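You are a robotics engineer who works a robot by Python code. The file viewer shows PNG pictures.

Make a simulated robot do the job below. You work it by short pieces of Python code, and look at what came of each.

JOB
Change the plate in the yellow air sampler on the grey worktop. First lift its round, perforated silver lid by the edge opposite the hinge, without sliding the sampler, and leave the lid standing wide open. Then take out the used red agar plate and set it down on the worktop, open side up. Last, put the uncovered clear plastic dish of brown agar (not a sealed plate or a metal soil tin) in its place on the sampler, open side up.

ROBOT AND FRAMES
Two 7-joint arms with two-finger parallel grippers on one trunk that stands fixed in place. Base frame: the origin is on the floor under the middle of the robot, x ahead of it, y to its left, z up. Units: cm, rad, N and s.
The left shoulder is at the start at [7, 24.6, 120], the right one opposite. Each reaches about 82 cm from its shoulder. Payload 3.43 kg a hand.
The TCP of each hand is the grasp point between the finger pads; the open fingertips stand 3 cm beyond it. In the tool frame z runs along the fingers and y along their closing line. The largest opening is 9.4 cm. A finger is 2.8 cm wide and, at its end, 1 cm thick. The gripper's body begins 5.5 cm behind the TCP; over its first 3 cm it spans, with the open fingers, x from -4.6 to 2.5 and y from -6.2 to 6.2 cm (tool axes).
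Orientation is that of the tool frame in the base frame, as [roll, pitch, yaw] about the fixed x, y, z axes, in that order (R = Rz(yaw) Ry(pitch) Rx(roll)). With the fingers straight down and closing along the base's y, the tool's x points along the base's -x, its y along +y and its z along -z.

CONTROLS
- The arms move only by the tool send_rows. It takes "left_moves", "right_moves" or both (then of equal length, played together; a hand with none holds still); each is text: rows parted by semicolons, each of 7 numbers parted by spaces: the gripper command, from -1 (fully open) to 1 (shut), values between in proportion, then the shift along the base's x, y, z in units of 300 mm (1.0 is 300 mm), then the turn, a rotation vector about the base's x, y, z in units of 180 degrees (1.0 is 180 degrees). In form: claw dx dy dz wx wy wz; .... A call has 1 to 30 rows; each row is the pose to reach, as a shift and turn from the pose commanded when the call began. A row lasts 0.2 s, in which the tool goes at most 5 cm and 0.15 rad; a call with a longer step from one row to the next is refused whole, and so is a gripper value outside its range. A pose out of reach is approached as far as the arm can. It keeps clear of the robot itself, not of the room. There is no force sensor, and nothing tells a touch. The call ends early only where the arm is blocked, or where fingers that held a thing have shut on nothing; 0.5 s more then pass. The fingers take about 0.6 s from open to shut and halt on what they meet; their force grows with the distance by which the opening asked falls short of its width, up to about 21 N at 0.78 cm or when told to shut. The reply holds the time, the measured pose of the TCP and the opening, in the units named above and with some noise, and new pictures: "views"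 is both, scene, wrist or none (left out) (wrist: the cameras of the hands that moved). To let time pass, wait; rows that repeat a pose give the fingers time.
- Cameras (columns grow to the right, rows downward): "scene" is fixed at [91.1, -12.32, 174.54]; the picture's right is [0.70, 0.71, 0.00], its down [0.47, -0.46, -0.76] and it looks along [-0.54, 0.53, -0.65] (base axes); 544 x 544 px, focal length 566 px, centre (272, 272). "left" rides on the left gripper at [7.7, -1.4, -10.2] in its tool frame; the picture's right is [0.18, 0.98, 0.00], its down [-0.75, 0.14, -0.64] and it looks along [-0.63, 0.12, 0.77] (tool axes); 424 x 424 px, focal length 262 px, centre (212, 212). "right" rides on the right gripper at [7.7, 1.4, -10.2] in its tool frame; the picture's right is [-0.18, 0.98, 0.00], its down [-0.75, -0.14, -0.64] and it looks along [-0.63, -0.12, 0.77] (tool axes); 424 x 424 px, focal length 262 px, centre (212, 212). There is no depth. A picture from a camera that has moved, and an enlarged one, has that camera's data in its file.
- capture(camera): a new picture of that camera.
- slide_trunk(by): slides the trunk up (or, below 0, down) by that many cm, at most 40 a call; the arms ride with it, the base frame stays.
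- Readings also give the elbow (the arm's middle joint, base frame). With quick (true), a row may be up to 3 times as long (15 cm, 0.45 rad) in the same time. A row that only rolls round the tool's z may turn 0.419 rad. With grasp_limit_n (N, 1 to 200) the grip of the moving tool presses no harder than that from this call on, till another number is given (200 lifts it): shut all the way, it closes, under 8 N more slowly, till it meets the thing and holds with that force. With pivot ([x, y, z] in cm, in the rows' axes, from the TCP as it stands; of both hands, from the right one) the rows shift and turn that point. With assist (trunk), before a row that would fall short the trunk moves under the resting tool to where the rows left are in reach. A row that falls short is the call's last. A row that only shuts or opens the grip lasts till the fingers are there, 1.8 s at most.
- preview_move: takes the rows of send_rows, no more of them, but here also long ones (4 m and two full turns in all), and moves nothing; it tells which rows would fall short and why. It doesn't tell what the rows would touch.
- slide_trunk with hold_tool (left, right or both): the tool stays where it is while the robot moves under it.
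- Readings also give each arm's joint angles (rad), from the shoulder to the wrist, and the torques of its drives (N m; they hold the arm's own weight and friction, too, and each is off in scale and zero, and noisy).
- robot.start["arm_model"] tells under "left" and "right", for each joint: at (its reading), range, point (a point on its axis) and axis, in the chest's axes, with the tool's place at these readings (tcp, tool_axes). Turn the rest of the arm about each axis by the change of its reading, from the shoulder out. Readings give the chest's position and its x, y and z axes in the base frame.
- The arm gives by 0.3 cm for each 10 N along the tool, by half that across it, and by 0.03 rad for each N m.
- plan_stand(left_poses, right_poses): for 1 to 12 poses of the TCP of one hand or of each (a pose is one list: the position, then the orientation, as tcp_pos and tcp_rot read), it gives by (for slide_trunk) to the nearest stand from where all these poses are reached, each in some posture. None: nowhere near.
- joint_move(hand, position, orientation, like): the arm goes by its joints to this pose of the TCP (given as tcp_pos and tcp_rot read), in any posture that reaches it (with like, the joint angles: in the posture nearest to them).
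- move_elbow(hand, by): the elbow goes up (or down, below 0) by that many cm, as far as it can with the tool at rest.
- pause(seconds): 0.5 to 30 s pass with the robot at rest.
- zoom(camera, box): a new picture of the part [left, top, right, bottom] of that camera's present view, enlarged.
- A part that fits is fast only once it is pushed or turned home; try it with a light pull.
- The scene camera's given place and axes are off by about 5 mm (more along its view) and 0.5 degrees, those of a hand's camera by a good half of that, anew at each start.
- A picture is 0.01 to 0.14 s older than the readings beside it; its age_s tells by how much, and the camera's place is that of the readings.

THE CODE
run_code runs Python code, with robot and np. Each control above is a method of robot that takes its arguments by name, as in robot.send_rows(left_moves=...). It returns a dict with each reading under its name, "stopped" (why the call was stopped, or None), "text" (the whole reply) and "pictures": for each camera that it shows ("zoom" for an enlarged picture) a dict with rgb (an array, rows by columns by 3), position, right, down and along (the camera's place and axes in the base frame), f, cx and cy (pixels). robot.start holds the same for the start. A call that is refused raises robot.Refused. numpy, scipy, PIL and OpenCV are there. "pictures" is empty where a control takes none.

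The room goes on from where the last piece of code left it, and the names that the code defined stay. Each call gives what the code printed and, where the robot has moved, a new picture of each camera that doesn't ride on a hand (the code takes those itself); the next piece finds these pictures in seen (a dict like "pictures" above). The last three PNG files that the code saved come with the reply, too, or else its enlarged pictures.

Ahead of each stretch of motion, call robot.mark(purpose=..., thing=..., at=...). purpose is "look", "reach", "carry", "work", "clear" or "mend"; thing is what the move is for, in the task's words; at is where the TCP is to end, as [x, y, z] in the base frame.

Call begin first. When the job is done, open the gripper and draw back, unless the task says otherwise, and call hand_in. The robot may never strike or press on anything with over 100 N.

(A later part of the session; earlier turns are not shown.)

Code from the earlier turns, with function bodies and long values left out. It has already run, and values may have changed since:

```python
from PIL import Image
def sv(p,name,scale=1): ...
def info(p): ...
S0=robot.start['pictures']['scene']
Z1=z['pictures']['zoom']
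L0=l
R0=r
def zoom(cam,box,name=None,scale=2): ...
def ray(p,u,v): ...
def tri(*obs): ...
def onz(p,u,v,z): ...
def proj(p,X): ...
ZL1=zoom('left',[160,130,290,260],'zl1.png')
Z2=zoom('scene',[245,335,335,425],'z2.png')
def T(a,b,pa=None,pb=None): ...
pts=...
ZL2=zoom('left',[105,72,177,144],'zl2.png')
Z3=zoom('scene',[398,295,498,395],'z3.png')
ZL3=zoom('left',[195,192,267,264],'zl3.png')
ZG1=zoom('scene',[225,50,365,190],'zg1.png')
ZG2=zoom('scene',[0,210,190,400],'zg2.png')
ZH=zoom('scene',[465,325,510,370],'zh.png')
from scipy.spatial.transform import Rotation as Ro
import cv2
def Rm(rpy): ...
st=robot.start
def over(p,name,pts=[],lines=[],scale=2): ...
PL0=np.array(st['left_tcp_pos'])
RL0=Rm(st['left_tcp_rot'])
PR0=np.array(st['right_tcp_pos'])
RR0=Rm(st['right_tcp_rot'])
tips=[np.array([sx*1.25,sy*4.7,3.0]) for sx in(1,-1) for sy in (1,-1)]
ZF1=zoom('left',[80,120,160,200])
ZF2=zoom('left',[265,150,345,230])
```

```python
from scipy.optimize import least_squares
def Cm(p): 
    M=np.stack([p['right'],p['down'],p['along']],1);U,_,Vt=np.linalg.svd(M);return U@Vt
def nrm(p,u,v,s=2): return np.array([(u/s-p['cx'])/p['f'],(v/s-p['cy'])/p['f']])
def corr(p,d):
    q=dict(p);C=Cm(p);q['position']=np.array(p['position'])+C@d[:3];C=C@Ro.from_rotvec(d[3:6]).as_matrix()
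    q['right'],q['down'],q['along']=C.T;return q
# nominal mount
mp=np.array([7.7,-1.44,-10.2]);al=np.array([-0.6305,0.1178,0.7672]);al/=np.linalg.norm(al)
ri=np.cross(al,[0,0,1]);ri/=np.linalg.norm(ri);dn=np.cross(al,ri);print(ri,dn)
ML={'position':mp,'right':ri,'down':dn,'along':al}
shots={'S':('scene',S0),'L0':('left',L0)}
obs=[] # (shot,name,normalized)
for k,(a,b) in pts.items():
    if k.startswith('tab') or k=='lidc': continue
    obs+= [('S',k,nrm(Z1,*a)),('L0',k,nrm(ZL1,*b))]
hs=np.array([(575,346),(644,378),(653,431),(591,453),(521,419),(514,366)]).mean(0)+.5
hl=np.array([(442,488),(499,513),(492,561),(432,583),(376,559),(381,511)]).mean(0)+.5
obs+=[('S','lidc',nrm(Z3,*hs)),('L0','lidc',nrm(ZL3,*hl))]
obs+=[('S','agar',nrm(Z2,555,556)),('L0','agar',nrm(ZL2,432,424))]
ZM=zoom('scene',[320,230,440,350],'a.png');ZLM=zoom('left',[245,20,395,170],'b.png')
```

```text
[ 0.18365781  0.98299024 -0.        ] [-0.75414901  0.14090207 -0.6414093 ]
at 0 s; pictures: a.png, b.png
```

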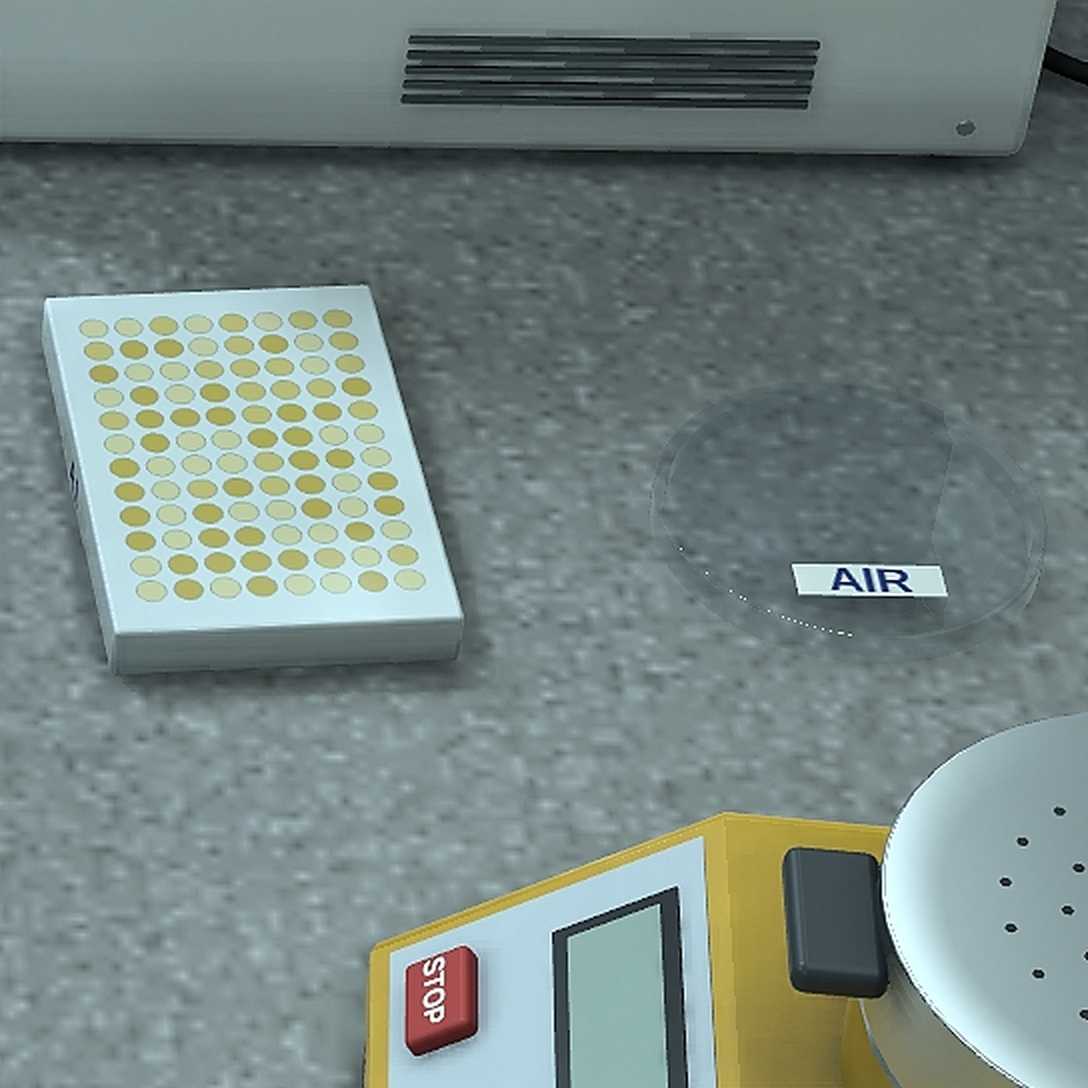

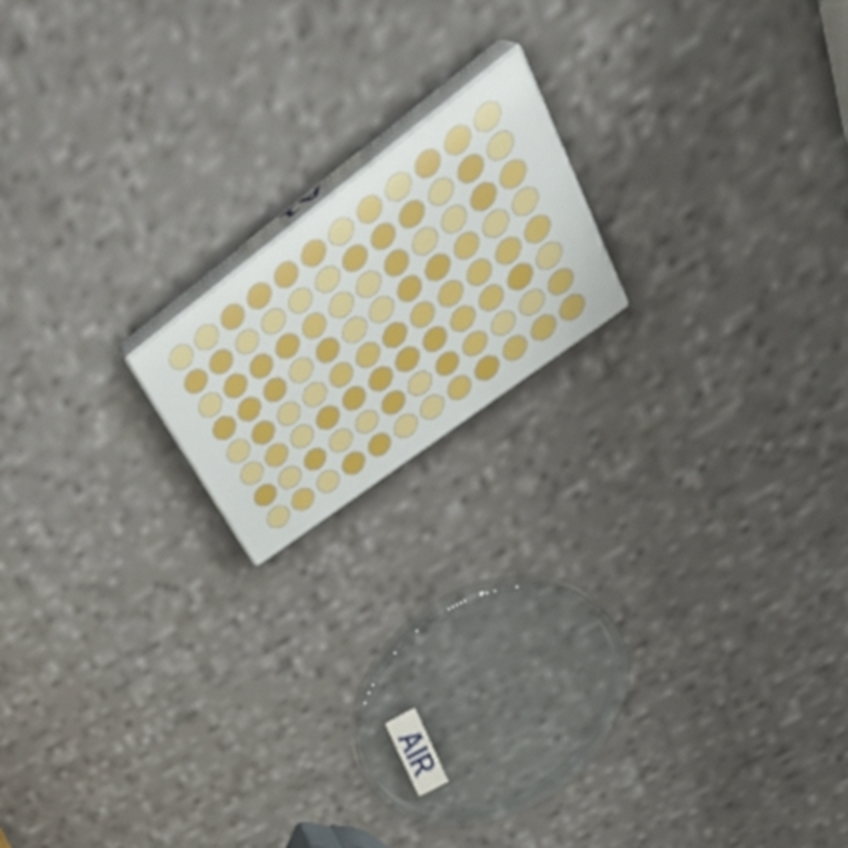

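```python
for k,a,b in [('w1',(93.5,328),(488,116)),('w2',(337.5,318.5),(572,307)),('w3',(410,580),(278,517)),('w4',(151.5,591.5),(181,357)),
              ('air1',(792,564),(415,708)),('air2',(941,565),(449,782)),('air3',(948,597),(421,796)),('air4',(798,596),(386,722))]:
    obs+=[('S',k,nrm(ZM,*a)),('L0',k,nrm(ZLM,*b))]
def pn(q,X):
    d=X-q['position'];return np.array([d@q['right'],d@q['down']])/(d@q['along'])
fing=[((1,-1),nrm(ZF1,541,172)),((-1,-1),nrm(ZF1,548,622)),((1,1),nrm(ZF2,348,160)),((-1,1),nrm(ZF2,173,548))]
sf=[(PL0,RL0,(1,1),4.7,nrm(ZG1,672,809)),(PL0,RL0,(-1,1),4.7,nrm(ZG1,762,851)),(PR0,RR0,(1,1),4.7,nrm(ZG2,605,531)),(PR0,RR0,(-1,1),4.7,nrm(ZG2,683,602))]
level=[['w1','w2','w3','w4'],['disp1','disp2'],['disp3','disp4'],['panel_front_power','panel_front_stop'],['panel_back_power','panel_back_stop']]
def BA(verbose=True):
    global dS,dL,dShot,PT,fw
    names=sorted({o[1] for o in obs if sum(q[1]==o[1] for q in obs)>1}); sh=[k for k in shots if k!='S']
    X0=[]
    for n in names:
        X0.append(tri(*[(dict(shots[s][1],f=1,cx=0,cy=0),*uv) for s,m,uv in obs if m==n])[0])
    def un(x):
        return x[:6],x[6:12],x[12:15],{s:x[15+6*i:21+6*i] for i,s in enumerate(sh)},dict(zip(names,x[15+6*len(sh):].reshape(-1,3)))
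    def res(x):
        dS,dL,fw,ds,P=un(x);r=[dS/[.5,.5,.8,.009,.009,.009],dL/[.3,.3,.3,.005,.005,.005],fw/[.1,.05,.1]]
        cams={'S':corr(S0,dS)}
        for s in sh: cams[s]=corr(corr(shots[s][1],dL),ds[s]); r.append(ds[s]/[.07,.07,.07,.002,.002,.002])
        for s,n,uv in obs:
            if n in P: r.append((pn(cams[s],P[n])-uv)/((.0003 if s=='S' else .0007)*(4 if n=='agar' else 1)))
        m=corr(ML,dL)
        for (sx,sy),uv in fing: r.append((pn(m,np.array([sx*(1.33+fw[0]),sy*(4.7+fw[1]),3+fw[2]]))-uv)/.003)
        for Pp,Rr,(sx,sy),w,uv in sf: r.append((pn(cams['S'],Pp+Rr@np.array([sx*(1.33+fw[0]),sy*(w+fw[1]),3+fw[2]]))-uv)/.0015)
        for g in level:
            z=np.array([P[n][2] for n in g]);r.append((z-z.mean())/.02)
        return np.concatenate(r)
    x0=np.concatenate([np.zeros(15+6*len(sh)),np.ravel(X0)])
    s=least_squares(res,x0,x_scale='jac',loss='soft_l1',f_scale=2);dS,dL,fw,dShot,PT=un(s.x)
    sd=np.sqrt(np.diag(np.linalg.inv(s.jac.T@s.jac)));a,b,c,d,e=un(sd)
    np.set_printoptions(precision=3,suppress=True)
    print('cost',s.cost,len(s.fun)-len(x0));print('dS',dS,a);print('dL',dL,b);print(fw)
    if verbose:
        for n in names: print(n,PT[n].round(2),e[n].round(2))
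BA()
cS=lambda p:corr(p,dS)
cL=lambda p,s=None:corr(corr(p,dL),dShot[s]) if s else corr(p,dL)
```

```text
cost 5.109784260237806 47
dS [-0.391  0.01  -0.507  0.001 -0.01  -0.006] [0.286 0.207 0.322 0.002 0.003 0.003]
dL [-0.057 -0.092 -0.194  0.001 -0.     0.   ] [0.063 0.09  0.129 0.004 0.004 0.003]
[0.021 0.008 0.014]
agar [44.14 36.78 89.18] [0.19 0.18 0.28]
air1 [44.9  72.74 89.68] [0.17 0.23 0.28]
air2 [47.46 75.31 89.71] [0.17 0.24 0.29]
air3 [48.22 74.54 89.66] [0.17 0.24 0.29]
air4 [45.64 71.98 89.6 ] [0.17 0.23 0.28]
disp1 [57.41 46.71 93.98] [0.15 0.16 0.23]
disp2 [50.65 55.12 93.99] [0.15 0.17 0.23]
disp3 [52.5  56.6  95.68] [0.14 0.17 0.23]
disp4 [59.27 48.25 95.68] [0.15 0.16 0.23]
led [57.22 45.01 93.16] [0.16 0.16 0.23]
lidc [ 62.9   58.05 101.46] [0.15 0.18 0.23]
panel_back_power [60.51 47.58 95.96] [0.15 0.16 0.23]
panel_back_stop [52.16 57.95 95.95] [0.14 0.17 0.23]
panel_front_power [55.7  43.68 91.49] [0.16 0.16 0.23]
panel_front_stop [47.32 54.12 91.49] [0.15 0.17 0.23]
w1 [27.49 66.59 90.27] [0.18 0.2  0.26]
w2 [31.57 71.39 90.27] [0.18 0.22 0.26]
w3 [39.15 65.01 90.27] [0.16 0.2  0.26]
w4 [35.07 60.19 90.27] [0.16 0.18 0.26]
at 0 s; pictures: none, as the robot has not moved
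```

```python
def frame():
    global A,B,U,C0,yaw
    b=sum(PT[q]-PT[p] for p,q in level[1:5]);b[2]=0;B=b/np.linalg.norm(b);U=np.array([0,0,1.]);A=np.cross(B,U);C0=PT['lidc']*[1,1,0];yaw=np.arctan2(A[1],A[0])
    print('yaw',np.degrees(yaw),C0)
frame()
W=lambda a,b,z:C0+a*A+b*B+z*U
Sf=lambda X:np.array([(X-C0)@A,(X-C0)@B,X[2]])
def onb(p,u,v,b,s=2):
    o,d=ray(p,u/s,v/s);return Sf(o+d*(b-(o-C0)@B)/(d@B))
for n in ['disp1','disp2','panel_back_power','panel_back_stop','panel_front_power','panel_front_stop']: print(n,Sf(PT[n]))
# hinge: far knuckle near face centre, near knuckle far face centre, near face centre
print('hinge mid',onb(cS(ZH),(492+533)/2,(370+550)/2,0))
for b in (-3.2,-3.0,-2.8,-2.6): print(onb(cS(ZH),578,787,b), onb(cS(ZH),440,150,-b))
def circ(p,uvs,z,s=2):
    P=np.array([onz(p,u/s,v/s,z)[:2] for u,v in uvs])
    r=least_squares(lambda x:np.linalg.norm(P-x[:2],axis=1)-x[2],[*P.mean(0),4]);return r.x,np.abs(r.fun).max()
print(circ(cS(Z3),[(210,350),(505,146),(964,470),(670,684),(350,580),(800,228)],101.46))
print(circ(cL(ZL3,'L0'),[(99,530),(440,278),(777,505),(425,756)],101.46))
def ring(c,r,z): return [np.array([c[0]+r*np.cos(t),c[1]+r*np.sin(t),z]) for t in np.linspace(0,2*np.pi,90)]
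def box(a0,a1,b,z0,z1): return [W(*q) for q in [(a0,-b,z1),(a0,b,z1),(a1,b,z1),(a1,-b,z1),(a0,-b,z1),(a0,-b,z0),(a0,b,z0),(a1,b,z0),(a1,-b,z0),(a0,-b,z0)]]
Ls=[ring(C0,5.85,101.4),ring(C0,5.85,98.75),ring(C0,5.9,96.1),box(-7.75,-5.85,1.7,99.8,100.7)]
over(cS(Z3),'a.png',[],Ls);over(cL(ZL3,'L0'),'b.png',[],Ls)
for z in (90.0,90.2,90.4):
  print(z,circ(cS(Z2),[(284,525),(467,324),(555,309),(833,535),(357,667),(560,739),(740,362)],z),circ(cL(ZL2,'L0'),[(147,390),(152,455),(202,561),(360,690),(531,702),(643,328),(660,595)],z))
```

```text
yaw 38.727721950716614 [62.897 58.05   0.   ]
disp1 [-11.375  -5.415  93.98 ]
disp2 [-11.392   5.374  93.991]
panel_back_power [-8.407 -6.673 95.956]
panel_back_stop [-8.444  6.638 95.947]
panel_front_power [-14.61   -6.708  91.487]
panel_front_stop [-14.615   6.679  91.486]
hinge mid [ 6.506 -0.    99.162]
[ 6.485 -3.2   99.171] [ 6.461  3.2   99.124]
[ 6.568 -3.    98.954] [ 6.385  3.    99.323]
[ 6.65  -2.8   98.737] [ 6.309  2.8   99.522]
[ 6.733 -2.6   98.521] [ 6.234  2.6   99.721]
(array([62.937, 58.015,  6.   ]), np.float64(0.07319365126885291))
(array([62.828, 58.017,  5.964]), np.float64(0.004261794478517267))
90.0 (array([44.15 , 36.925,  4.269]), np.float64(0.0767986284210167)) (array([44.298, 36.72 ,  4.243]), np.float64(0.027234361645220417))
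90.2 (array([44.261, 36.807,  4.259]), np.float64(0.07661763289560675)) (array([44.222, 36.761,  4.226]), np.float64(0.027125088495035143))
90.4 (array([44.371, 36.69 ,  4.249]), np.float64(0.07643663734951378)) (array([44.146, 36.801,  4.209]), np.float64(0.02701581536974995))
at 0 s; pictures: a.png, b.png
```

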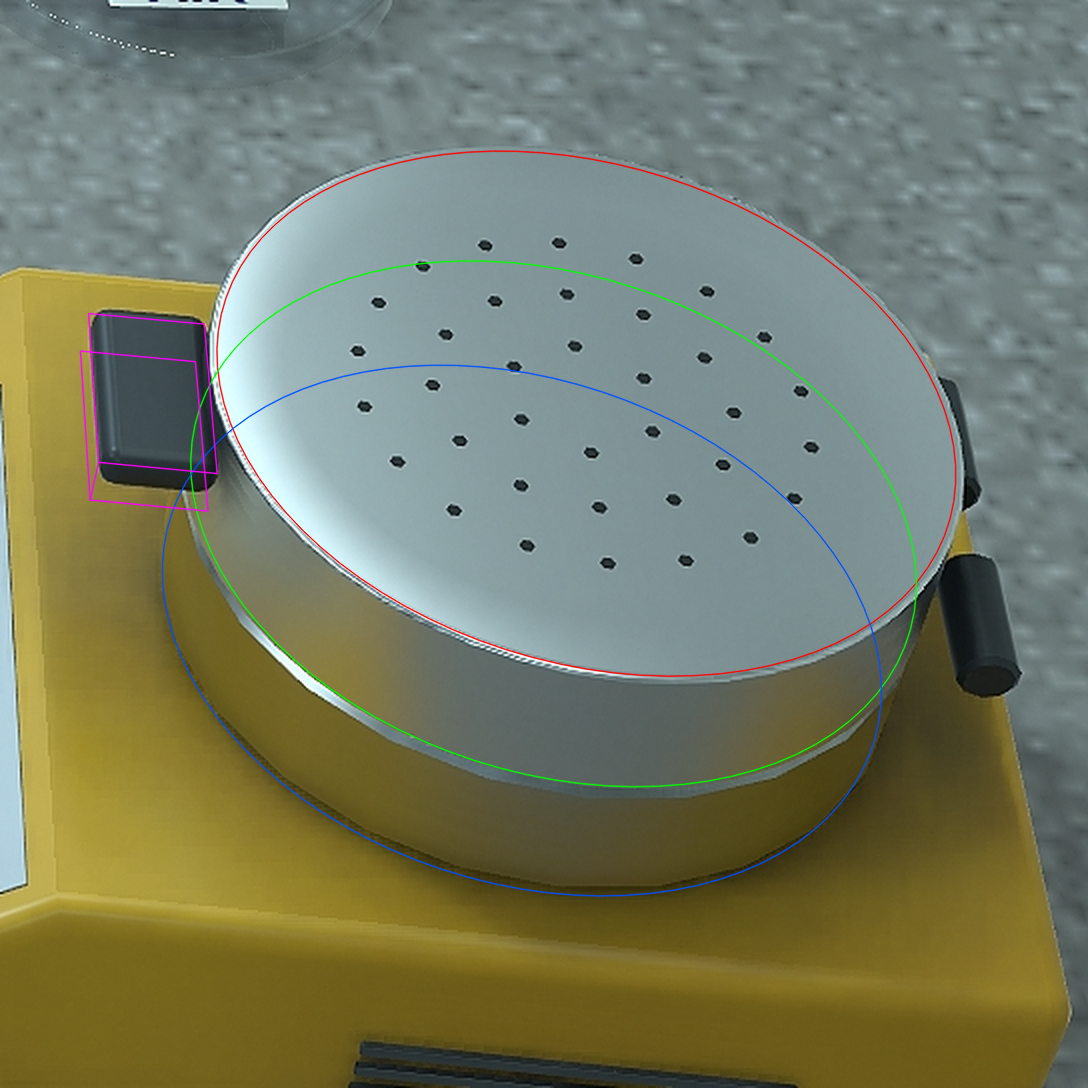

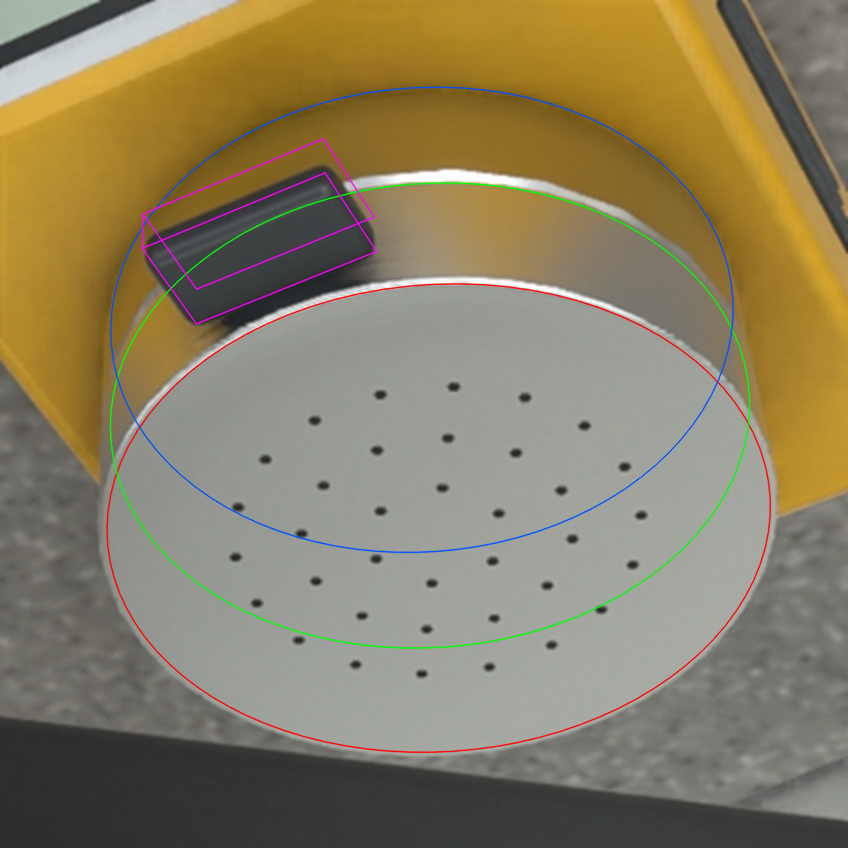

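```python
def Rt(th,yw=None):
    yw=yaw if yw is None else np.radians(yw);t=np.radians(th)
    a=np.array([np.cos(yw),np.sin(yw),0]);b=np.cross(U,a)
    return np.stack([-np.sin(t)*a-np.cos(t)*U,b,np.cos(t)*a-np.sin(t)*U],1)
cmd=[np.array([33.3,48.35,129.5]),Rt(90,0)]
claw=lambda w:1-2*w/9.4
def rows(path):
    out=[]
    for c,P,R in path:
        out.append(' '.join('%.5f'%x for x in [c,*((P-cmd[0])/30),*(Ro.from_matrix(R@cmd[1].T).as_rotvec()/np.pi)]))
    return '; '.join(out)
def steps(path):
    p=[(0,*cmd)]+list(path)
    return max(np.linalg.norm(a[1]-b[1]) for a,b in zip(p,p[1:])),max(Ro.from_matrix(a[2]@b[2].T).magnitude() for a,b in zip(p,p[1:]))
log=[]
def go(path,**kw):
    r=robot.send_rows(left_moves=rows(path),**kw)
    cmd[0],cmd[1]=path[-1][1].copy(),path[-1][2].copy()
    e=np.array(r['left_tcp_pos'])-cmd[0];er=Ro.from_matrix(Rm(r['left_tcp_rot'])@cmd[1].T).as_rotvec()
    print('stopped',r['stopped'],'tcp',r['left_tcp_pos'],'err',e,er,'w',r['left_gripper_width'],'\nq',r['left_joint angles'],'tau',r['left_joint torques'],'elbow',r['left_elbow'],'chest',r['chest position'])
    log.append(r);return r
def ease(n,k=.3):
    t=(np.arange(n*20)+.5)/(n*20);v=np.minimum(1,np.minimum(t,1-t)/k);s=np.cumsum(v);return (s/s[-1])[19::20]
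def slerp(Ra,Rb,s): return Ro.from_rotvec(Ro.from_matrix(Rb@Ra.T).as_rotvec()*s).as_matrix()@Ra
def bez(Ps,s):
    Ps=[np.array(p,float) for p in Ps]
    while len(Ps)>1: Ps=[a*(1-s)+b*s for a,b in zip(Ps,Ps[1:])]
    return Ps[0]
HA,HZ=6.5,99.15; PA,PZ=-7.15,100.4; piv=np.array([0.27,0,3-0.56])
def lidpose(phi):
    th=22+26*min(phi,100)/100;f=np.radians(phi);da,dz=PA-HA,PZ-HZ
    P=W(HA+da*np.cos(f)+dz*np.sin(f),0,HZ-da*np.sin(f)+dz*np.cos(f));R=Rt(th)
    return P-R@piv,R
Pg,Rg=lidpose(0);Ppre=Pg-4*Rg[:,2]
path1=[(-1+(claw(5.6)+1)*s,bez([cmd[0],Ppre-6*Rg[:,2]+3*U,Ppre],s),slerp(cmd[1],Rg,s)) for s in ease(14)]
print(steps(path1),Pg,Ppre)
print(robot.preview_move(left_moves=rows(path1+[(0,*lidpose(p)) for p in range(0,116,10)]))['text'])
rpy=lambda R:Ro.from_matrix(R).as_euler('xyz')
for th in (70,75,78,80,84):
    R=Rt(th,31);P=W(0,0,99.3)-3*R[:,2]
    print(th,robot.plan_stand(left_poses=[[*map(float,P),*map(float,rpy(R))]])['text'])
```

```text
(np.float64(4.329216800022693), 0.13728623530031667) [ 55.633  52.225 101.564] [ 52.74   49.904 103.063]
left hand would fall short: row 26 (row 26: joint 7 at its end (1 is at the shoulder); short by 2.0 cm and 0.0 rad; no clear posture reaches the last pose from here; it does with the tool turned by [0.332, -0.401, 0.0] rad about the base axes; with assist the robot looks for a place from which the rows are in reach)
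70 by: 0.0
75 by: 0.0
78 by: None
80 by: None
84 by: None
at 0 s; pictures: scene
```

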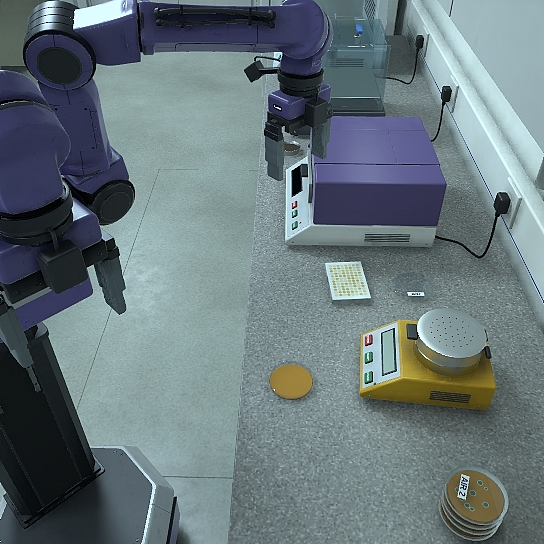

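```python
am=st['arm_model']['left'];q0=np.array(am['at']);rng=np.array(am['range']);AP=np.array(am['point']);AX=np.array(am['axis']);AX/=np.linalg.norm(AX,axis=1)[:,None]
def fk(q,cz=120):
    R=np.eye(3);t=np.array([0,0,cz*1.]);ps=[];ax=[]
    for i in range(7):
        ps.append(R@AP[i]+t);ax.append(R@AX[i]);Ri=Ro.from_rotvec(AX[i]*(q[i]-q0[i])).as_matrix()
        t=t+R@(AP[i]-Ri@AP[i]);R=R@Ri
    return R@np.array(am['tcp'])+t,R@np.array(am['tool_axes']).T,np.array(ps),np.array(ax)
def ik(q,P,R,cz=120):
    q=np.array(q,float)
    for _ in range(200):
        p,r,ps,ax=fk(q,cz);e=np.r_[(P-p)/30,Ro.from_matrix(R@r.T).as_rotvec()]
        if np.linalg.norm(e)<1e-4:break
        J=np.r_[np.cross(ax,p-ps).T/30,ax.T];dq=J.T@np.linalg.solve(J@J.T+1e-4*np.eye(6),e);dq*=min(1,.05/np.abs(dq).max());q=np.clip(q+dq,rng[:,0],rng[:,1])
    return q,np.linalg.norm(e),ps
def sim(path,q,cz=120,every=1):
    for i,(c,P,R) in enumerate(path):
        q,e,ps=ik(q,P,R,cz)
        if i%every==0 or i==len(path)-1: print(i+1,q.round(2),round(e,3),'elbow',ps[3].round(0),'wr',ps[5].round(0),round(np.linalg.norm(ps[5]-ps[1]),1))
    return q
sim(path1+[(0,*lidpose(p)) for p in range(0,116,10)],q0,every=2)
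def mk(t0,t1,pv):
    def lp(phi):
        th=t0+(t1-t0)*min(phi,100)/100;f=np.radians(phi);da,dz=PA-HA,PZ-HZ
        P=W(HA+da*np.cos(f)+dz*np.sin(f),0,HZ-da*np.sin(f)+dz*np.cos(f));R=Rt(th)
        return P-R@np.array(pv),R
    return lp
for t0 in (35,45):
    lp=mk(t0,45,[0.05,0,2.65]);Pg,Rg=lp(0);Ppre=Pg-4*Rg[:,2]
    p1=[(-1+(claw(5.6)+1)*s,bez([cmd[0],Ppre-6*Rg[:,2]+3*U,Ppre],s),slerp(cmd[1],Rg,s)) for s in ease(14)]
    pp=p1+[(0,*lp(p)) for p in range(0,116,10)]
    print(t0,robot.preview_move(left_moves=rows(pp))['text']);sim(pp,q0,every=2)
```

```text
1 [ 2.95 -0.22 -0.96  1.73  0.84 -1.78 -0.42] 0.0 elbow [ 14.  21. 148.] wr [ 33.  48. 148.] 45.1
3 [ 2.92 -0.25 -0.94  1.84  0.85 -1.51 -0.5 ] 0.0 elbow [ 15.  20. 148.] wr [ 34.  47. 144.] 42.6
5 [ 2.85 -0.28 -0.86  2.02  0.96 -1.03 -0.67] 0.0 elbow [ 17.  19. 147.] wr [ 35.  45. 136.] 38.4
7 [ 2.82 -0.17 -0.69  2.14  1.17 -0.47 -1.  ] 0.0 elbow [ 18.  21. 147.] wr [ 36.  43. 128.] 35.3
9 [ 2.97  0.47 -0.38  2.18  0.69  0.47 -1.22] 0.0 elbow [ 14.  39. 144.] wr [ 37.  41. 120.] 34.3
11 [ 2.79  0.7  -0.26  2.15  0.19  0.93 -1.04] 0.0 elbow [ 17.  44. 139.] wr [ 38.  39. 114.] 35.2
13 [ 2.66  0.73 -0.19  2.11  0.02  1.13 -0.96] 0.0 elbow [ 19.  44. 137.] wr [ 39.  39. 111.] 36.2
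15 [ 2.52  0.77 -0.12  1.94  0.01  1.08 -0.94] 0.0 elbow [ 21.  45. 135.] wr [ 42.  41. 109.] 40.3
17 [ 2.69  0.72 -0.16  1.91  0.32  0.85 -1.08] 0.0 elbow [ 19.  44. 138.] wr [ 44.  43. 115.] 41.0
19 [ 2.72  0.62 -0.19  1.77  0.76  0.6  -1.3 ] 0.0 elbow [ 19.  42. 140.] wr [ 46.  45. 121.] 44.3
21 [ 2.64  0.57 -0.17  1.51  1.41  0.47 -1.85] 0.0 elbow [ 21.  41. 140.] wr [ 50.  48. 125.] 49.5
23 [ 2.45  0.69  0.07  1.15  1.75  0.67 -2.45] 0.0 elbow [ 24.  43. 135.] wr [ 55.  52. 128.] 55.6
25 [ 2.04  0.65  0.36  0.54  2.01  0.95 -2.99] 0.0 elbow [ 29.  41. 128.] wr [ 60.  56. 129.] 61.7
26 [ 1.84  0.6   0.5   0.24  2.06  1.02 -3.  ] 0.18 elbow [ 32.  39. 123.] wr [ 60.  56. 127.] 62.7
35 every row is in reach
1 [ 2.95 -0.21 -0.96  1.72  0.84 -1.78 -0.42] 0.0 elbow [ 14.  21. 148.] wr [ 33.  48. 148.] 45.2
3 [ 2.91 -0.24 -0.94  1.81  0.85 -1.56 -0.47] 0.0 elbow [ 15.  20. 148.] wr [ 35.  47. 144.] 43.4
5 [ 2.82 -0.26 -0.88  1.93  0.94 -1.16 -0.57] 0.0 elbow [ 18.  19. 146.] wr [ 37.  46. 138.] 40.6
7 [ 2.73 -0.23 -0.77  2.02  1.08 -0.73 -0.73] 0.0 elbow [ 20.  20. 145.] wr [ 38.  44. 131.] 38.4
9 [ 2.73 -0.04 -0.57  2.06  1.29 -0.2  -1.1 ] 0.0 elbow [ 21.  25. 146.] wr [ 40.  42. 124.] 37.4
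11 [ 2.82  0.5  -0.3   2.06  0.71  0.54 -1.14] 0.0 elbow [ 18.  39. 143.] wr [ 41.  41. 118.] 37.4
13 [ 2.74  0.59 -0.24  2.05  0.49  0.73 -1.02] 0.0 elbow [ 19.  41. 141.] wr [ 41.  41. 115.] 37.7
15 [ 2.6   0.65 -0.19  1.9   0.44  0.72 -1.  ] 0.0 elbow [ 21.  42. 138.] wr [ 44.  42. 113.] 41.3
17 [ 2.69  0.54 -0.24  1.85  0.75  0.54 -1.14] 0.0 elbow [ 20.  40. 141.] wr [ 45.  44. 118.] 42.4
19 [ 2.67  0.4  -0.31  1.71  1.26  0.33 -1.44] 0.0 elbow [ 22.  37. 142.] wr [ 47.  46. 123.] 45.5
21 [ 2.63  0.53 -0.2   1.48  1.69  0.46 -2.07] 0.0 elbow [ 22.  40. 140.] wr [ 51.  48. 126.] 50.1
23 [ 2.47  0.64 -0.    1.17  1.85  0.63 -2.46] 0.0 elbow [ 24.  42. 136.] wr [ 55.  52. 128.] 55.4
25 [ 2.15  0.66  0.24  0.72  2.01  0.8  -2.83] 0.0 elbow [ 28.  42. 130.] wr [ 59.  55. 128.] 60.5
26 [ 1.83  0.62  0.69  0.27  1.84  0.98 -3.  ] 0.083 elbow [ 31.  40. 124.] wr [ 61.  56. 127.] 62.6
45 every row is in reach
1 [ 2.95 -0.21 -0.96  1.72  0.84 -1.79 -0.41] 0.0 elbow [ 14.  21. 148.] wr [ 34.  48. 148.] 45.3
3 [ 2.89 -0.22 -0.94  1.77  0.86 -1.59 -0.44] 0.0 elbow [ 16.  21. 147.] wr [ 35.  48. 145.] 44.2
5 [ 2.79 -0.23 -0.89  1.85  0.92 -1.25 -0.49] 0.0 elbow [ 19.  20. 146.] wr [ 38.  47. 139.] 42.4
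7 [ 2.68 -0.22 -0.81  1.9   1.03 -0.9  -0.56] 0.0 elbow [ 22.  20. 145.] wr [ 40.  45. 132.] 41.2
9 [ 2.59 -0.18 -0.72  1.93  1.17 -0.55 -0.69] 0.0 elbow [ 24.  21. 143.] wr [ 42.  44. 126.] 40.5
11 [ 2.6  -0.   -0.54  1.94  1.33 -0.13 -1.01] 0.0 elbow [ 24.  26. 144.] wr [ 43.  43. 121.] 40.3
13 [ 2.69  0.31 -0.36  1.94  1.03  0.29 -1.09] 0.0 elbow [ 21.  35. 143.] wr [ 43.  42. 119.] 40.3
15 [ 2.56  0.41 -0.31  1.81  0.94  0.33 -1.06] 0.0 elbow [ 24.  37. 140.] wr [ 45.  44. 116.] 43.3
17 [ 2.49  0.06 -0.54  1.77  1.5  -0.07 -1.12] 0.0 elbow [ 27.  28. 141.] wr [ 46.  45. 120.] 44.3
19 [ 2.36 -0.1  -0.76  1.63  1.34 -0.37 -0.64] 0.0 elbow [ 29.  24. 139.] wr [ 49.  47. 124.] 47.1
21 [ 2.26 -0.08 -0.87  1.42  1.26 -0.54 -0.4 ] 0.0 elbow [ 31.  25. 137.] wr [ 52.  49. 127.] 51.3
23 [ 2.13  0.03 -0.95  1.13  1.2  -0.67 -0.19] 0.0 elbow [ 32.  28. 134.] wr [ 55.  52. 128.] 55.9
25 [ 1.95  0.21 -1.    0.72  1.16 -0.81  0.06] 0.0 elbow [ 33.  33. 129.] wr [ 59.  55. 128.] 60.5
26 [ 1.79  0.4  -1.03  0.28  1.13 -0.95  0.31] 0.0 elbow [ 32.  38. 124.] wr [ 61.  56. 127.] 62.6
at 0 s; pictures: scene
```

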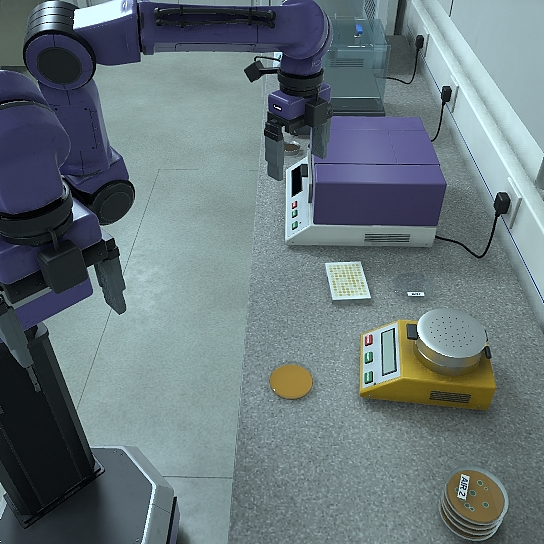

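```python
print(robot.preview_move(left_moves=rows(pp)).keys())
for cz in (120,112,106,100):
  for t0,t1 in ((35,38),(40,40),(45,40),(50,40),(55,45)):
    lp=mk(t0,t1,[0.05,0,2.65]);Pg,Rg=lp(0);Ppre=Pg-4*Rg[:,2];Ps=cmd[0]+(cz-120)*U
    p1=[(0,bez([Ps,Ppre-4*Rg[:,2]+1*U,Ppre],s),slerp(cmd[1],Rg,s)) for s in ease(14)]
    pp=p1+[(0,*lp(p)) for p in range(0,106,5)]
    q=q0;Q=[];D=[]
    for c,P,R in pp:
        q,e,ps=ik(q,P,R,cz);Q.append(q);D.append(np.linalg.norm(P-19*R[:,2]-ps[1]))
    Q=np.array(Q);print(cz,t0,t1,'q6max',Q[:,5].max().round(2),'q2min',Q[:,1].min().round(2),'q1max',Q[:,0].max().round(2),'D100,105',np.round(D[-2:],1),Q[14].round(2),Q[-2].round(2))
```

```text
dict_keys(['stopped', 'text', 'every row is in reach', 'pictures'])
120 35 38 q6max 0.76 q2min -0.24 q1max 2.95 D100,105 [58.6 59.7] [ 2.6   0.65 -0.18  1.9   0.44  0.72 -1.01] [ 2.26  0.66  0.11  0.92  1.87  0.58 -2.51]
120 40 40 q6max 0.65 q2min -0.23 q1max 2.95 D100,105 [59.1 60.2] [ 2.59  0.55 -0.23  1.86  0.66  0.55 -1.03] [ 2.24  0.65  0.12  0.87  1.96  0.63 -2.62]
120 45 40 q6max 0.33 q2min -0.22 q1max 2.95 D100,105 [59.1 60.2] [ 2.56  0.41 -0.31  1.81  0.94  0.33 -1.06] [ 1.99  0.14 -0.98  0.87  1.21 -0.63 -0.11]
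120 50 40 q6max -0.09 q2min -0.21 q1max 2.95 D100,105 [59.1 60.2] [ 2.42  0.09 -0.52  1.76  1.32 -0.09 -0.93] [ 2.    0.15 -0.95  0.87  1.16 -0.62 -0.1 ]
120 55 45 q6max -0.36 q2min -0.21 q1max 2.95 D100,105 [60.5 61.6] [ 2.31 -0.04 -0.66  1.69  1.25 -0.36 -0.59] [ 1.97  0.22 -0.96  0.72  1.1  -0.79  0.07]
112 35 38 q6max 0.78 q2min -0.26 q1max 2.95 D100,105 [59.9 60.9] [ 2.77  0.41 -0.31  1.93  0.76  0.49 -1.04] [ 2.32  0.61  0.1   0.79  2.03  0.75 -2.78]
112 40 40 q6max 0.25 q2min -0.25 q1max 2.95 D100,105 [60.5 61.5] [ 2.71  0.25 -0.39  1.88  1.08  0.25 -1.08] [ 2.06  0.18 -1.05  0.72  1.14 -0.83  0.07]
112 45 40 q6max -0.21 q2min -0.24 q1max 2.95 D100,105 [60.5 61.5] [ 2.52 -0.08 -0.64  1.82  1.33 -0.21 -0.81] [ 2.07  0.18 -1.03  0.72  1.1  -0.82  0.08]
112 50 40 q6max -0.43 q2min -0.24 q1max 2.95 D100,105 [60.5 61.5] [ 2.44 -0.15 -0.74  1.75  1.24 -0.43 -0.53] [ 2.07  0.18 -1.02  0.72  1.09 -0.82  0.08]
112 55 45 q6max -0.6 q2min -0.24 q1max 2.95 D100,105 [62. 63.] [ 2.39 -0.16 -0.8   1.68  1.18 -0.6  -0.35] [ 2.02  0.3  -1.01  0.48  1.06 -1.03  0.26]
106 35 38 q6max 0.22 q2min -0.31 q1max 2.95 D100,105 [61.5 62.5] [ 2.81  0.15 -0.43  1.9   1.13  0.22 -1.11] [ 2.1   0.22 -1.09  0.57  1.11 -0.95  0.18]
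106 40 40 q6max -0.25 q2min -0.31 q1max 2.95 D100,105 [62.2 63.1] [ 2.6  -0.17 -0.69  1.84  1.34 -0.25 -0.78] [ 2.08  0.29 -1.07  0.45  1.07 -1.04  0.27]
106 45 40 q6max -0.45 q2min -0.32 q1max 2.95 D100,105 [62.2 63.1] [ 2.52 -0.23 -0.79  1.78  1.24 -0.45 -0.52] [ 2.08  0.29 -1.06  0.45  1.06 -1.04  0.28]
106 50 40 q6max -0.62 q2min -0.31 q1max 2.95 D100,105 [62.2 63.1] [ 2.48 -0.23 -0.84  1.7   1.17 -0.62 -0.34] [ 2.08  0.29 -1.05  0.45  1.05 -1.03  0.28]
106 55 45 q6max -0.77 q2min -0.28 q1max 2.95 D100,105 [63.8 64.8] [ 2.44 -0.21 -0.88  1.62  1.12 -0.77 -0.21] [ 2.02  0.43 -0.98  0.15  1.01 -1.26  0.46]
100 35 38 q6max -0.3 q2min -0.38 q1max 2.95 D100,105 [63.7 64.6] [ 2.66 -0.26 -0.75  1.84  1.33 -0.3  -0.72] [ 2.09  0.4  -1.07  0.17  1.03 -1.2   0.43]
100 40 40 q6max -0.49 q2min -0.38 q1max 2.95 D100,105 [64.4 65.3] [ 2.59 -0.29 -0.84  1.77  1.23 -0.49 -0.48] [ 2.1   0.4  -1.05  0.16  1.02 -1.24  0.45]
100 45 40 q6max -0.64 q2min -0.37 q1max 2.95 D100,105 [64.4 65.3] [ 2.55 -0.29 -0.89  1.7   1.16 -0.64 -0.32] [ 2.1   0.39 -1.04  0.18  1.01 -1.23  0.44]
100 50 40 q6max -0.79 q2min -0.33 q1max 2.95 D100,105 [64.4 65.3] [ 2.52 -0.26 -0.92  1.61  1.12 -0.79 -0.19] [ 2.11  0.38 -1.01  0.2   0.98 -1.21  0.43]
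100 55 45 q6max -0.94 q2min -0.28 q1max 2.95 D100,105 [66.1 67. ] [ 2.49 -0.22 -0.94  1.52  1.08 -0.94 -0.08] [ 2.14  0.39 -0.96  0.21  0.94 -1.31  0.45]
at 0 s; pictures: scene
```

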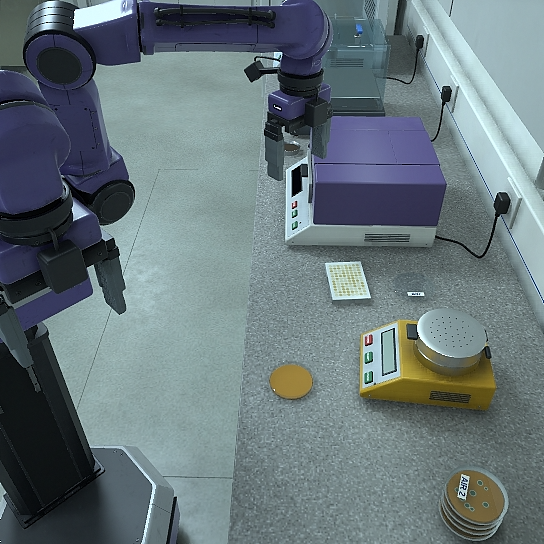

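```python
print('edge',onz(cS(S0),231,540,88.8),onz(cS(S0),257,200,88.8),'stack',onz(cS(S0),470,512,88.8),'corner',onz(R0,468/2,265/2,88.8))
PA=-7.22
lidpose=mk(49,41,[0.12,0,2.74]);Pg,Rg=lidpose(0);Ppre=Pg-4*Rg[:,2]
robot.mark(purpose='reach',thing="tab at the front edge of the sampler's lid",at=Pg.round(1).tolist())
r=robot.slide_trunk(by=-9);print(r['text'])
cmd[0]=cmd[0]-9*U
p1=[(-1+(claw(5.6)+1)*s,bez([cmd[0],Ppre-5*Rg[:,2]+1*U,Ppre],s),slerp(cmd[1],Rg,s)) for s in ease(11)]
print(steps(p1))
t=robot.preview_move(left_moves=rows(p1+[(0,*lidpose(p)) for p in list(range(0,101,10))+[105]]))['text'];print(t)
if 'every row' in t and np.linalg.norm(np.array(r['left_tcp_pos'])-cmd[0])<.4:
    r=go(p1,views='wrist');L1=r['pictures']['left']
    Ls=[ring(C0,6,101.35),ring(C0,6,98.75),ring(C0,5.9,96.2),box(-7.7,-5.85,1.7,100.1,100.7)]
    over(cL(L1),'a.png',[],Ls)
```

```text
edge [58.893  9.202 88.8  ] [-6.479 74.628 88.8  ] stack [81.447 38.981 88.8  ] corner [65.182  1.971 88.8  ]
time_s: 1.8
left_tcp_pos: [33.18, 48.43, 120.58]
left_tcp_rot: [3.142, 0.003, 3.14]
left_gripper_width: 9.4
left_joint angles: [2.958, -0.211, -0.969, 1.714, 0.84, -1.812, -0.41]
left_joint torques: [10.04, -5.38, -2.48, -6.55, -0.07, 0.04, -0.11]
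left_elbow: [13.88, 20.77, 139.08]
right_tcp_pos: [48.05, -0.01, 126.86]
right_tcp_rot: [-3.14, 0.0, -3.141]
right_gripper_width: 9.41
right_joint angles: [2.637, -0.113, 0.777, 0.876, 0.548, -2.278, 1.504]
right_joint torques: [12.6, 4.55, 2.18, -5.7, -0.31, -0.08, -0.05]
right_elbow: [22.66, -19.55, 135.25]
trunk travel left (down, up): [-69.0, 15.0]
chest position: [-0.04, -0.03, 111.16]
chest axes: [[1.0, 0.0, 0.0003], [0.0, 1.0, 0.0], [-0.0003, 0.0, 1.0]]
(np.float64(4.314365253697658), 0.12652362247967958)
every row is in reach
stopped None tcp [53.76, 50.83, 105.52] err [-0.125  0.007 -0.045] [-0.     0.006 -0.003] w 5.57 
q [2.553, -0.253, -0.763, 1.85, 1.196, -0.487, -0.469] tau [19.49, -2.82, -5.48, -5.17, 0.26, 0.67, -0.1] elbow [24.72, 19.11, 133.53] chest [0.11, 0.06, 111.11]
at 4 s; pictures: scene, a.png
```

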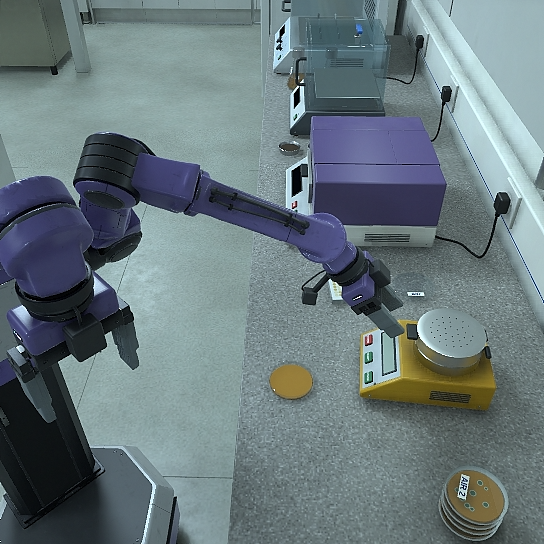

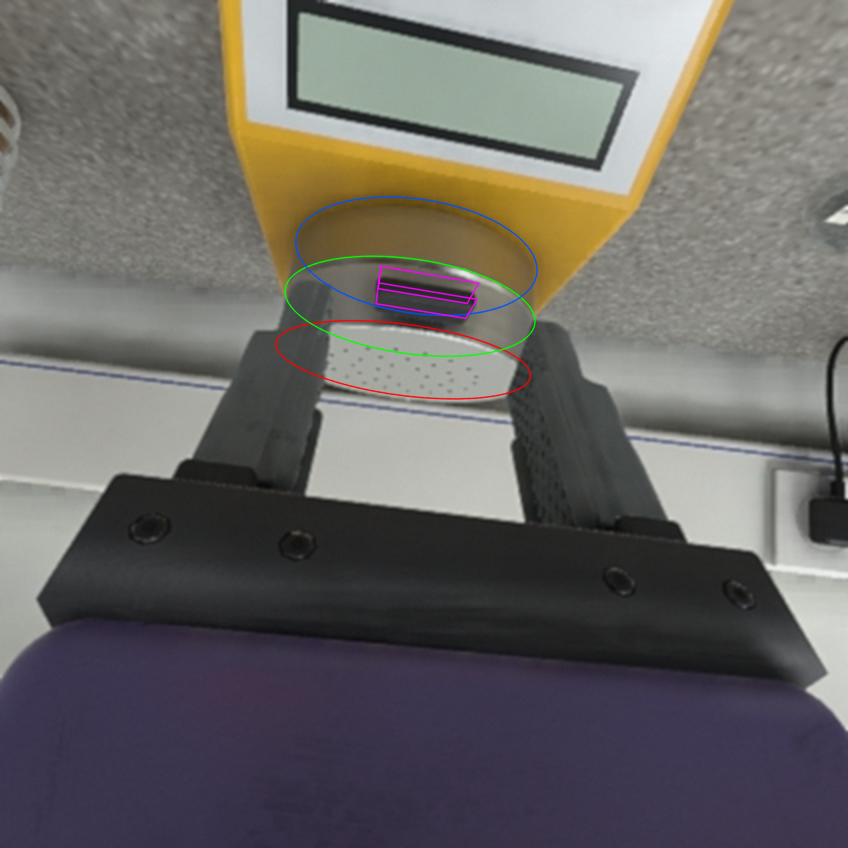

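```python
ZA=zoom('left',[110,0,330,220],'a.png')
ZB=zoom('left',[170,105,260,195]);over(cL(ZB),'b.png',[],Ls)
PL1=np.array(r['left_tcp_pos']);RL1=Rm(r['left_tcp_rot'])
tipsw=lambda P,R,w:[P+R@np.array([sx*1.35,sy*w/2,3.0]) for sx in(1,-1) for sy in (1,-1)]
ZC=zoom('scene',[355,270,445,360]);over(cS(ZC),'c.png',tipsw(PL1,RL1,5.57),Ls)
def toolfrom(p):
    R=Cm(p)@Cm(ML).T;return p['position']-R@mp,R
P_,R_=toolfrom(L1);print(P_,P_-cmd[0],Ro.from_matrix(R_@cmd[1].T).as_rotvec());print(toolfrom(L0)[0],toolfrom(ZA)[0])
```

```text
[ 53.838  50.686 105.515] [-0.047 -0.137 -0.051] [ 0.001  0.007 -0.003]
[ 33.211  48.326 129.548] [ 53.838  50.686 105.515]
at 4 s; pictures: a.png, b.png, c.png
```

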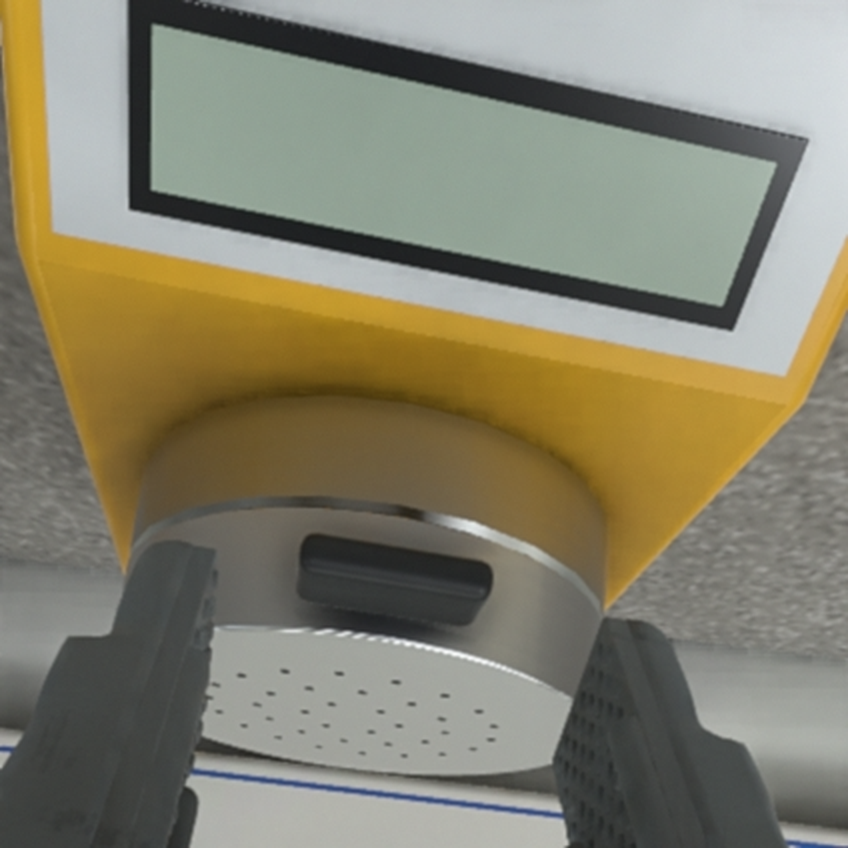

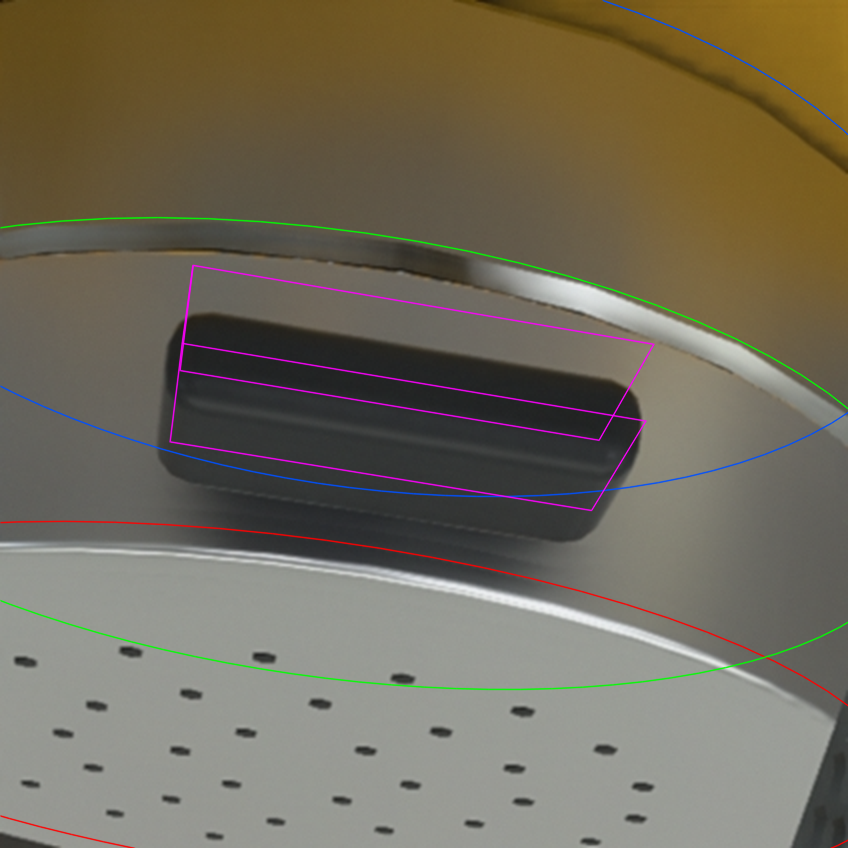

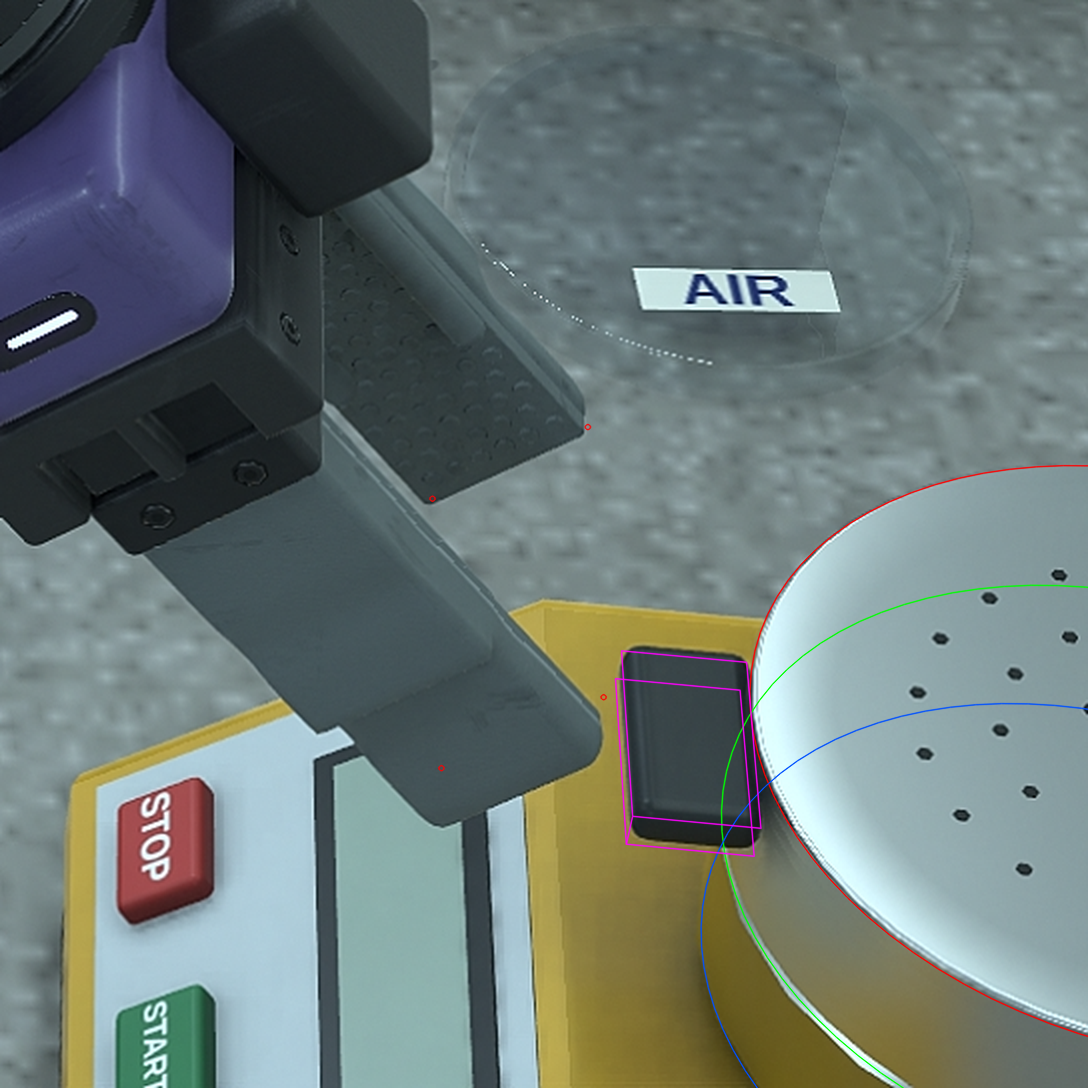

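```python
shots['L1']=('left',L1)
obs+=[('L1','disp2',nrm(ZA,809,139)),('L1','disp3',nrm(ZA,734,330)),('L1','disp4',nrm(ZA,129,209)),('L1','panel_back_power',nrm(ZA,52,233)),('L1','panel_back_stop',nrm(ZA,786,377))]
hb=np.array([(287,690),(361,692),(381,711),(347,725),(298,722),(282,704)])
print(proj(cL(ZB),PT['lidc'])*2)
hb=np.array([(231,784),(342,800),(384,830),(276,821),(171,799)])
sf.append(((PL1+P_)/2,RL1,(1,1),2.79,nrm(ZC,428,506)));sf.append(((PL1+P_)/2,RL1,(-1,1),2.79,nrm(ZC,586,433)))
old=PT['lidc'].copy();BA();frame();print(PT['lidc']-old,dShot)
print('hinge mid',onb(cS(ZH),(492+533)/2,(370+550)/2,0),onb(cS(ZH),578,787,-3.2))
zt=PT['lidc'][2]
Ls=[ring(C0,6,zt-.1),ring(C0,6,zt-2.7),ring(C0,5.9,zt-5.25),box(-7.7,-5.85,1.7,zt-1.3,zt-.7)]
over(cL(ZB,'L1'),'b.png',[],Ls);over(cS(ZC),'c.png',tipsw(PL1,RL1,5.57),Ls);over(cL(ZL3,'L0'),'a.png',[],Ls)
```

```text
[299.31 756.02]
cost 8.636901445543732 61
dS [-0.434 -0.081 -0.527  0.001 -0.009 -0.008] [0.268 0.177 0.25  0.002 0.003 0.003]
dL [-0.057 -0.087 -0.268  0.    -0.    -0.   ] [0.054 0.086 0.106 0.003 0.003 0.002]
[ 0.027  0.023 -0.006]
agar [44.23 36.81 89.28] [0.15 0.14 0.23]
air1 [44.96 72.75 89.82] [0.1  0.13 0.15]
air2 [47.52 75.32 89.86] [0.11 0.14 0.15]
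air3 [48.28 74.55 89.81] [0.1  0.14 0.15]
air4 [45.71 71.99 89.74] [0.1  0.13 0.15]
disp1 [57.48 46.74 94.1 ] [0.1  0.09 0.12]
disp2 [50.73 55.11 94.1 ] [0.09 0.1  0.12]
disp3 [52.58 56.61 95.82] [0.08 0.09 0.11]
disp4 [59.33 48.29 95.81] [0.09 0.09 0.11]
led [57.29 45.04 93.3 ] [0.1  0.1  0.13]
lidc [ 62.94  58.07 101.61] [0.09 0.1  0.11]
panel_back_power [60.58 47.61 96.12] [0.1  0.09 0.11]
panel_back_stop [52.2  57.98 96.12] [0.08 0.1  0.11]
panel_front_power [55.77 43.71 91.62] [0.1  0.1  0.13]
panel_front_stop [47.39 54.14 91.61] [0.09 0.1  0.13]
w1 [27.57 66.59 90.38] [0.11 0.13 0.16]
w2 [31.64 71.4  90.38] [0.11 0.14 0.16]
w3 [39.22 65.03 90.38] [0.1  0.12 0.15]
w4 [35.15 60.21 90.38] [0.1  0.11 0.15]
yaw 38.80331690098475 [62.939 58.069  0.   ]
[0.043 0.019 0.154] {'L0': array([ 0.004,  0.031, -0.   , -0.001,  0.   ,  0.   ]), 'L1': array([ 0.012, -0.021, -0.026,  0.001,  0.   , -0.   ])}
hinge mid [ 6.508 -0.    99.326] [ 6.484 -3.2   99.338]
at 4 s; pictures: b.png, c.png, a.png
```

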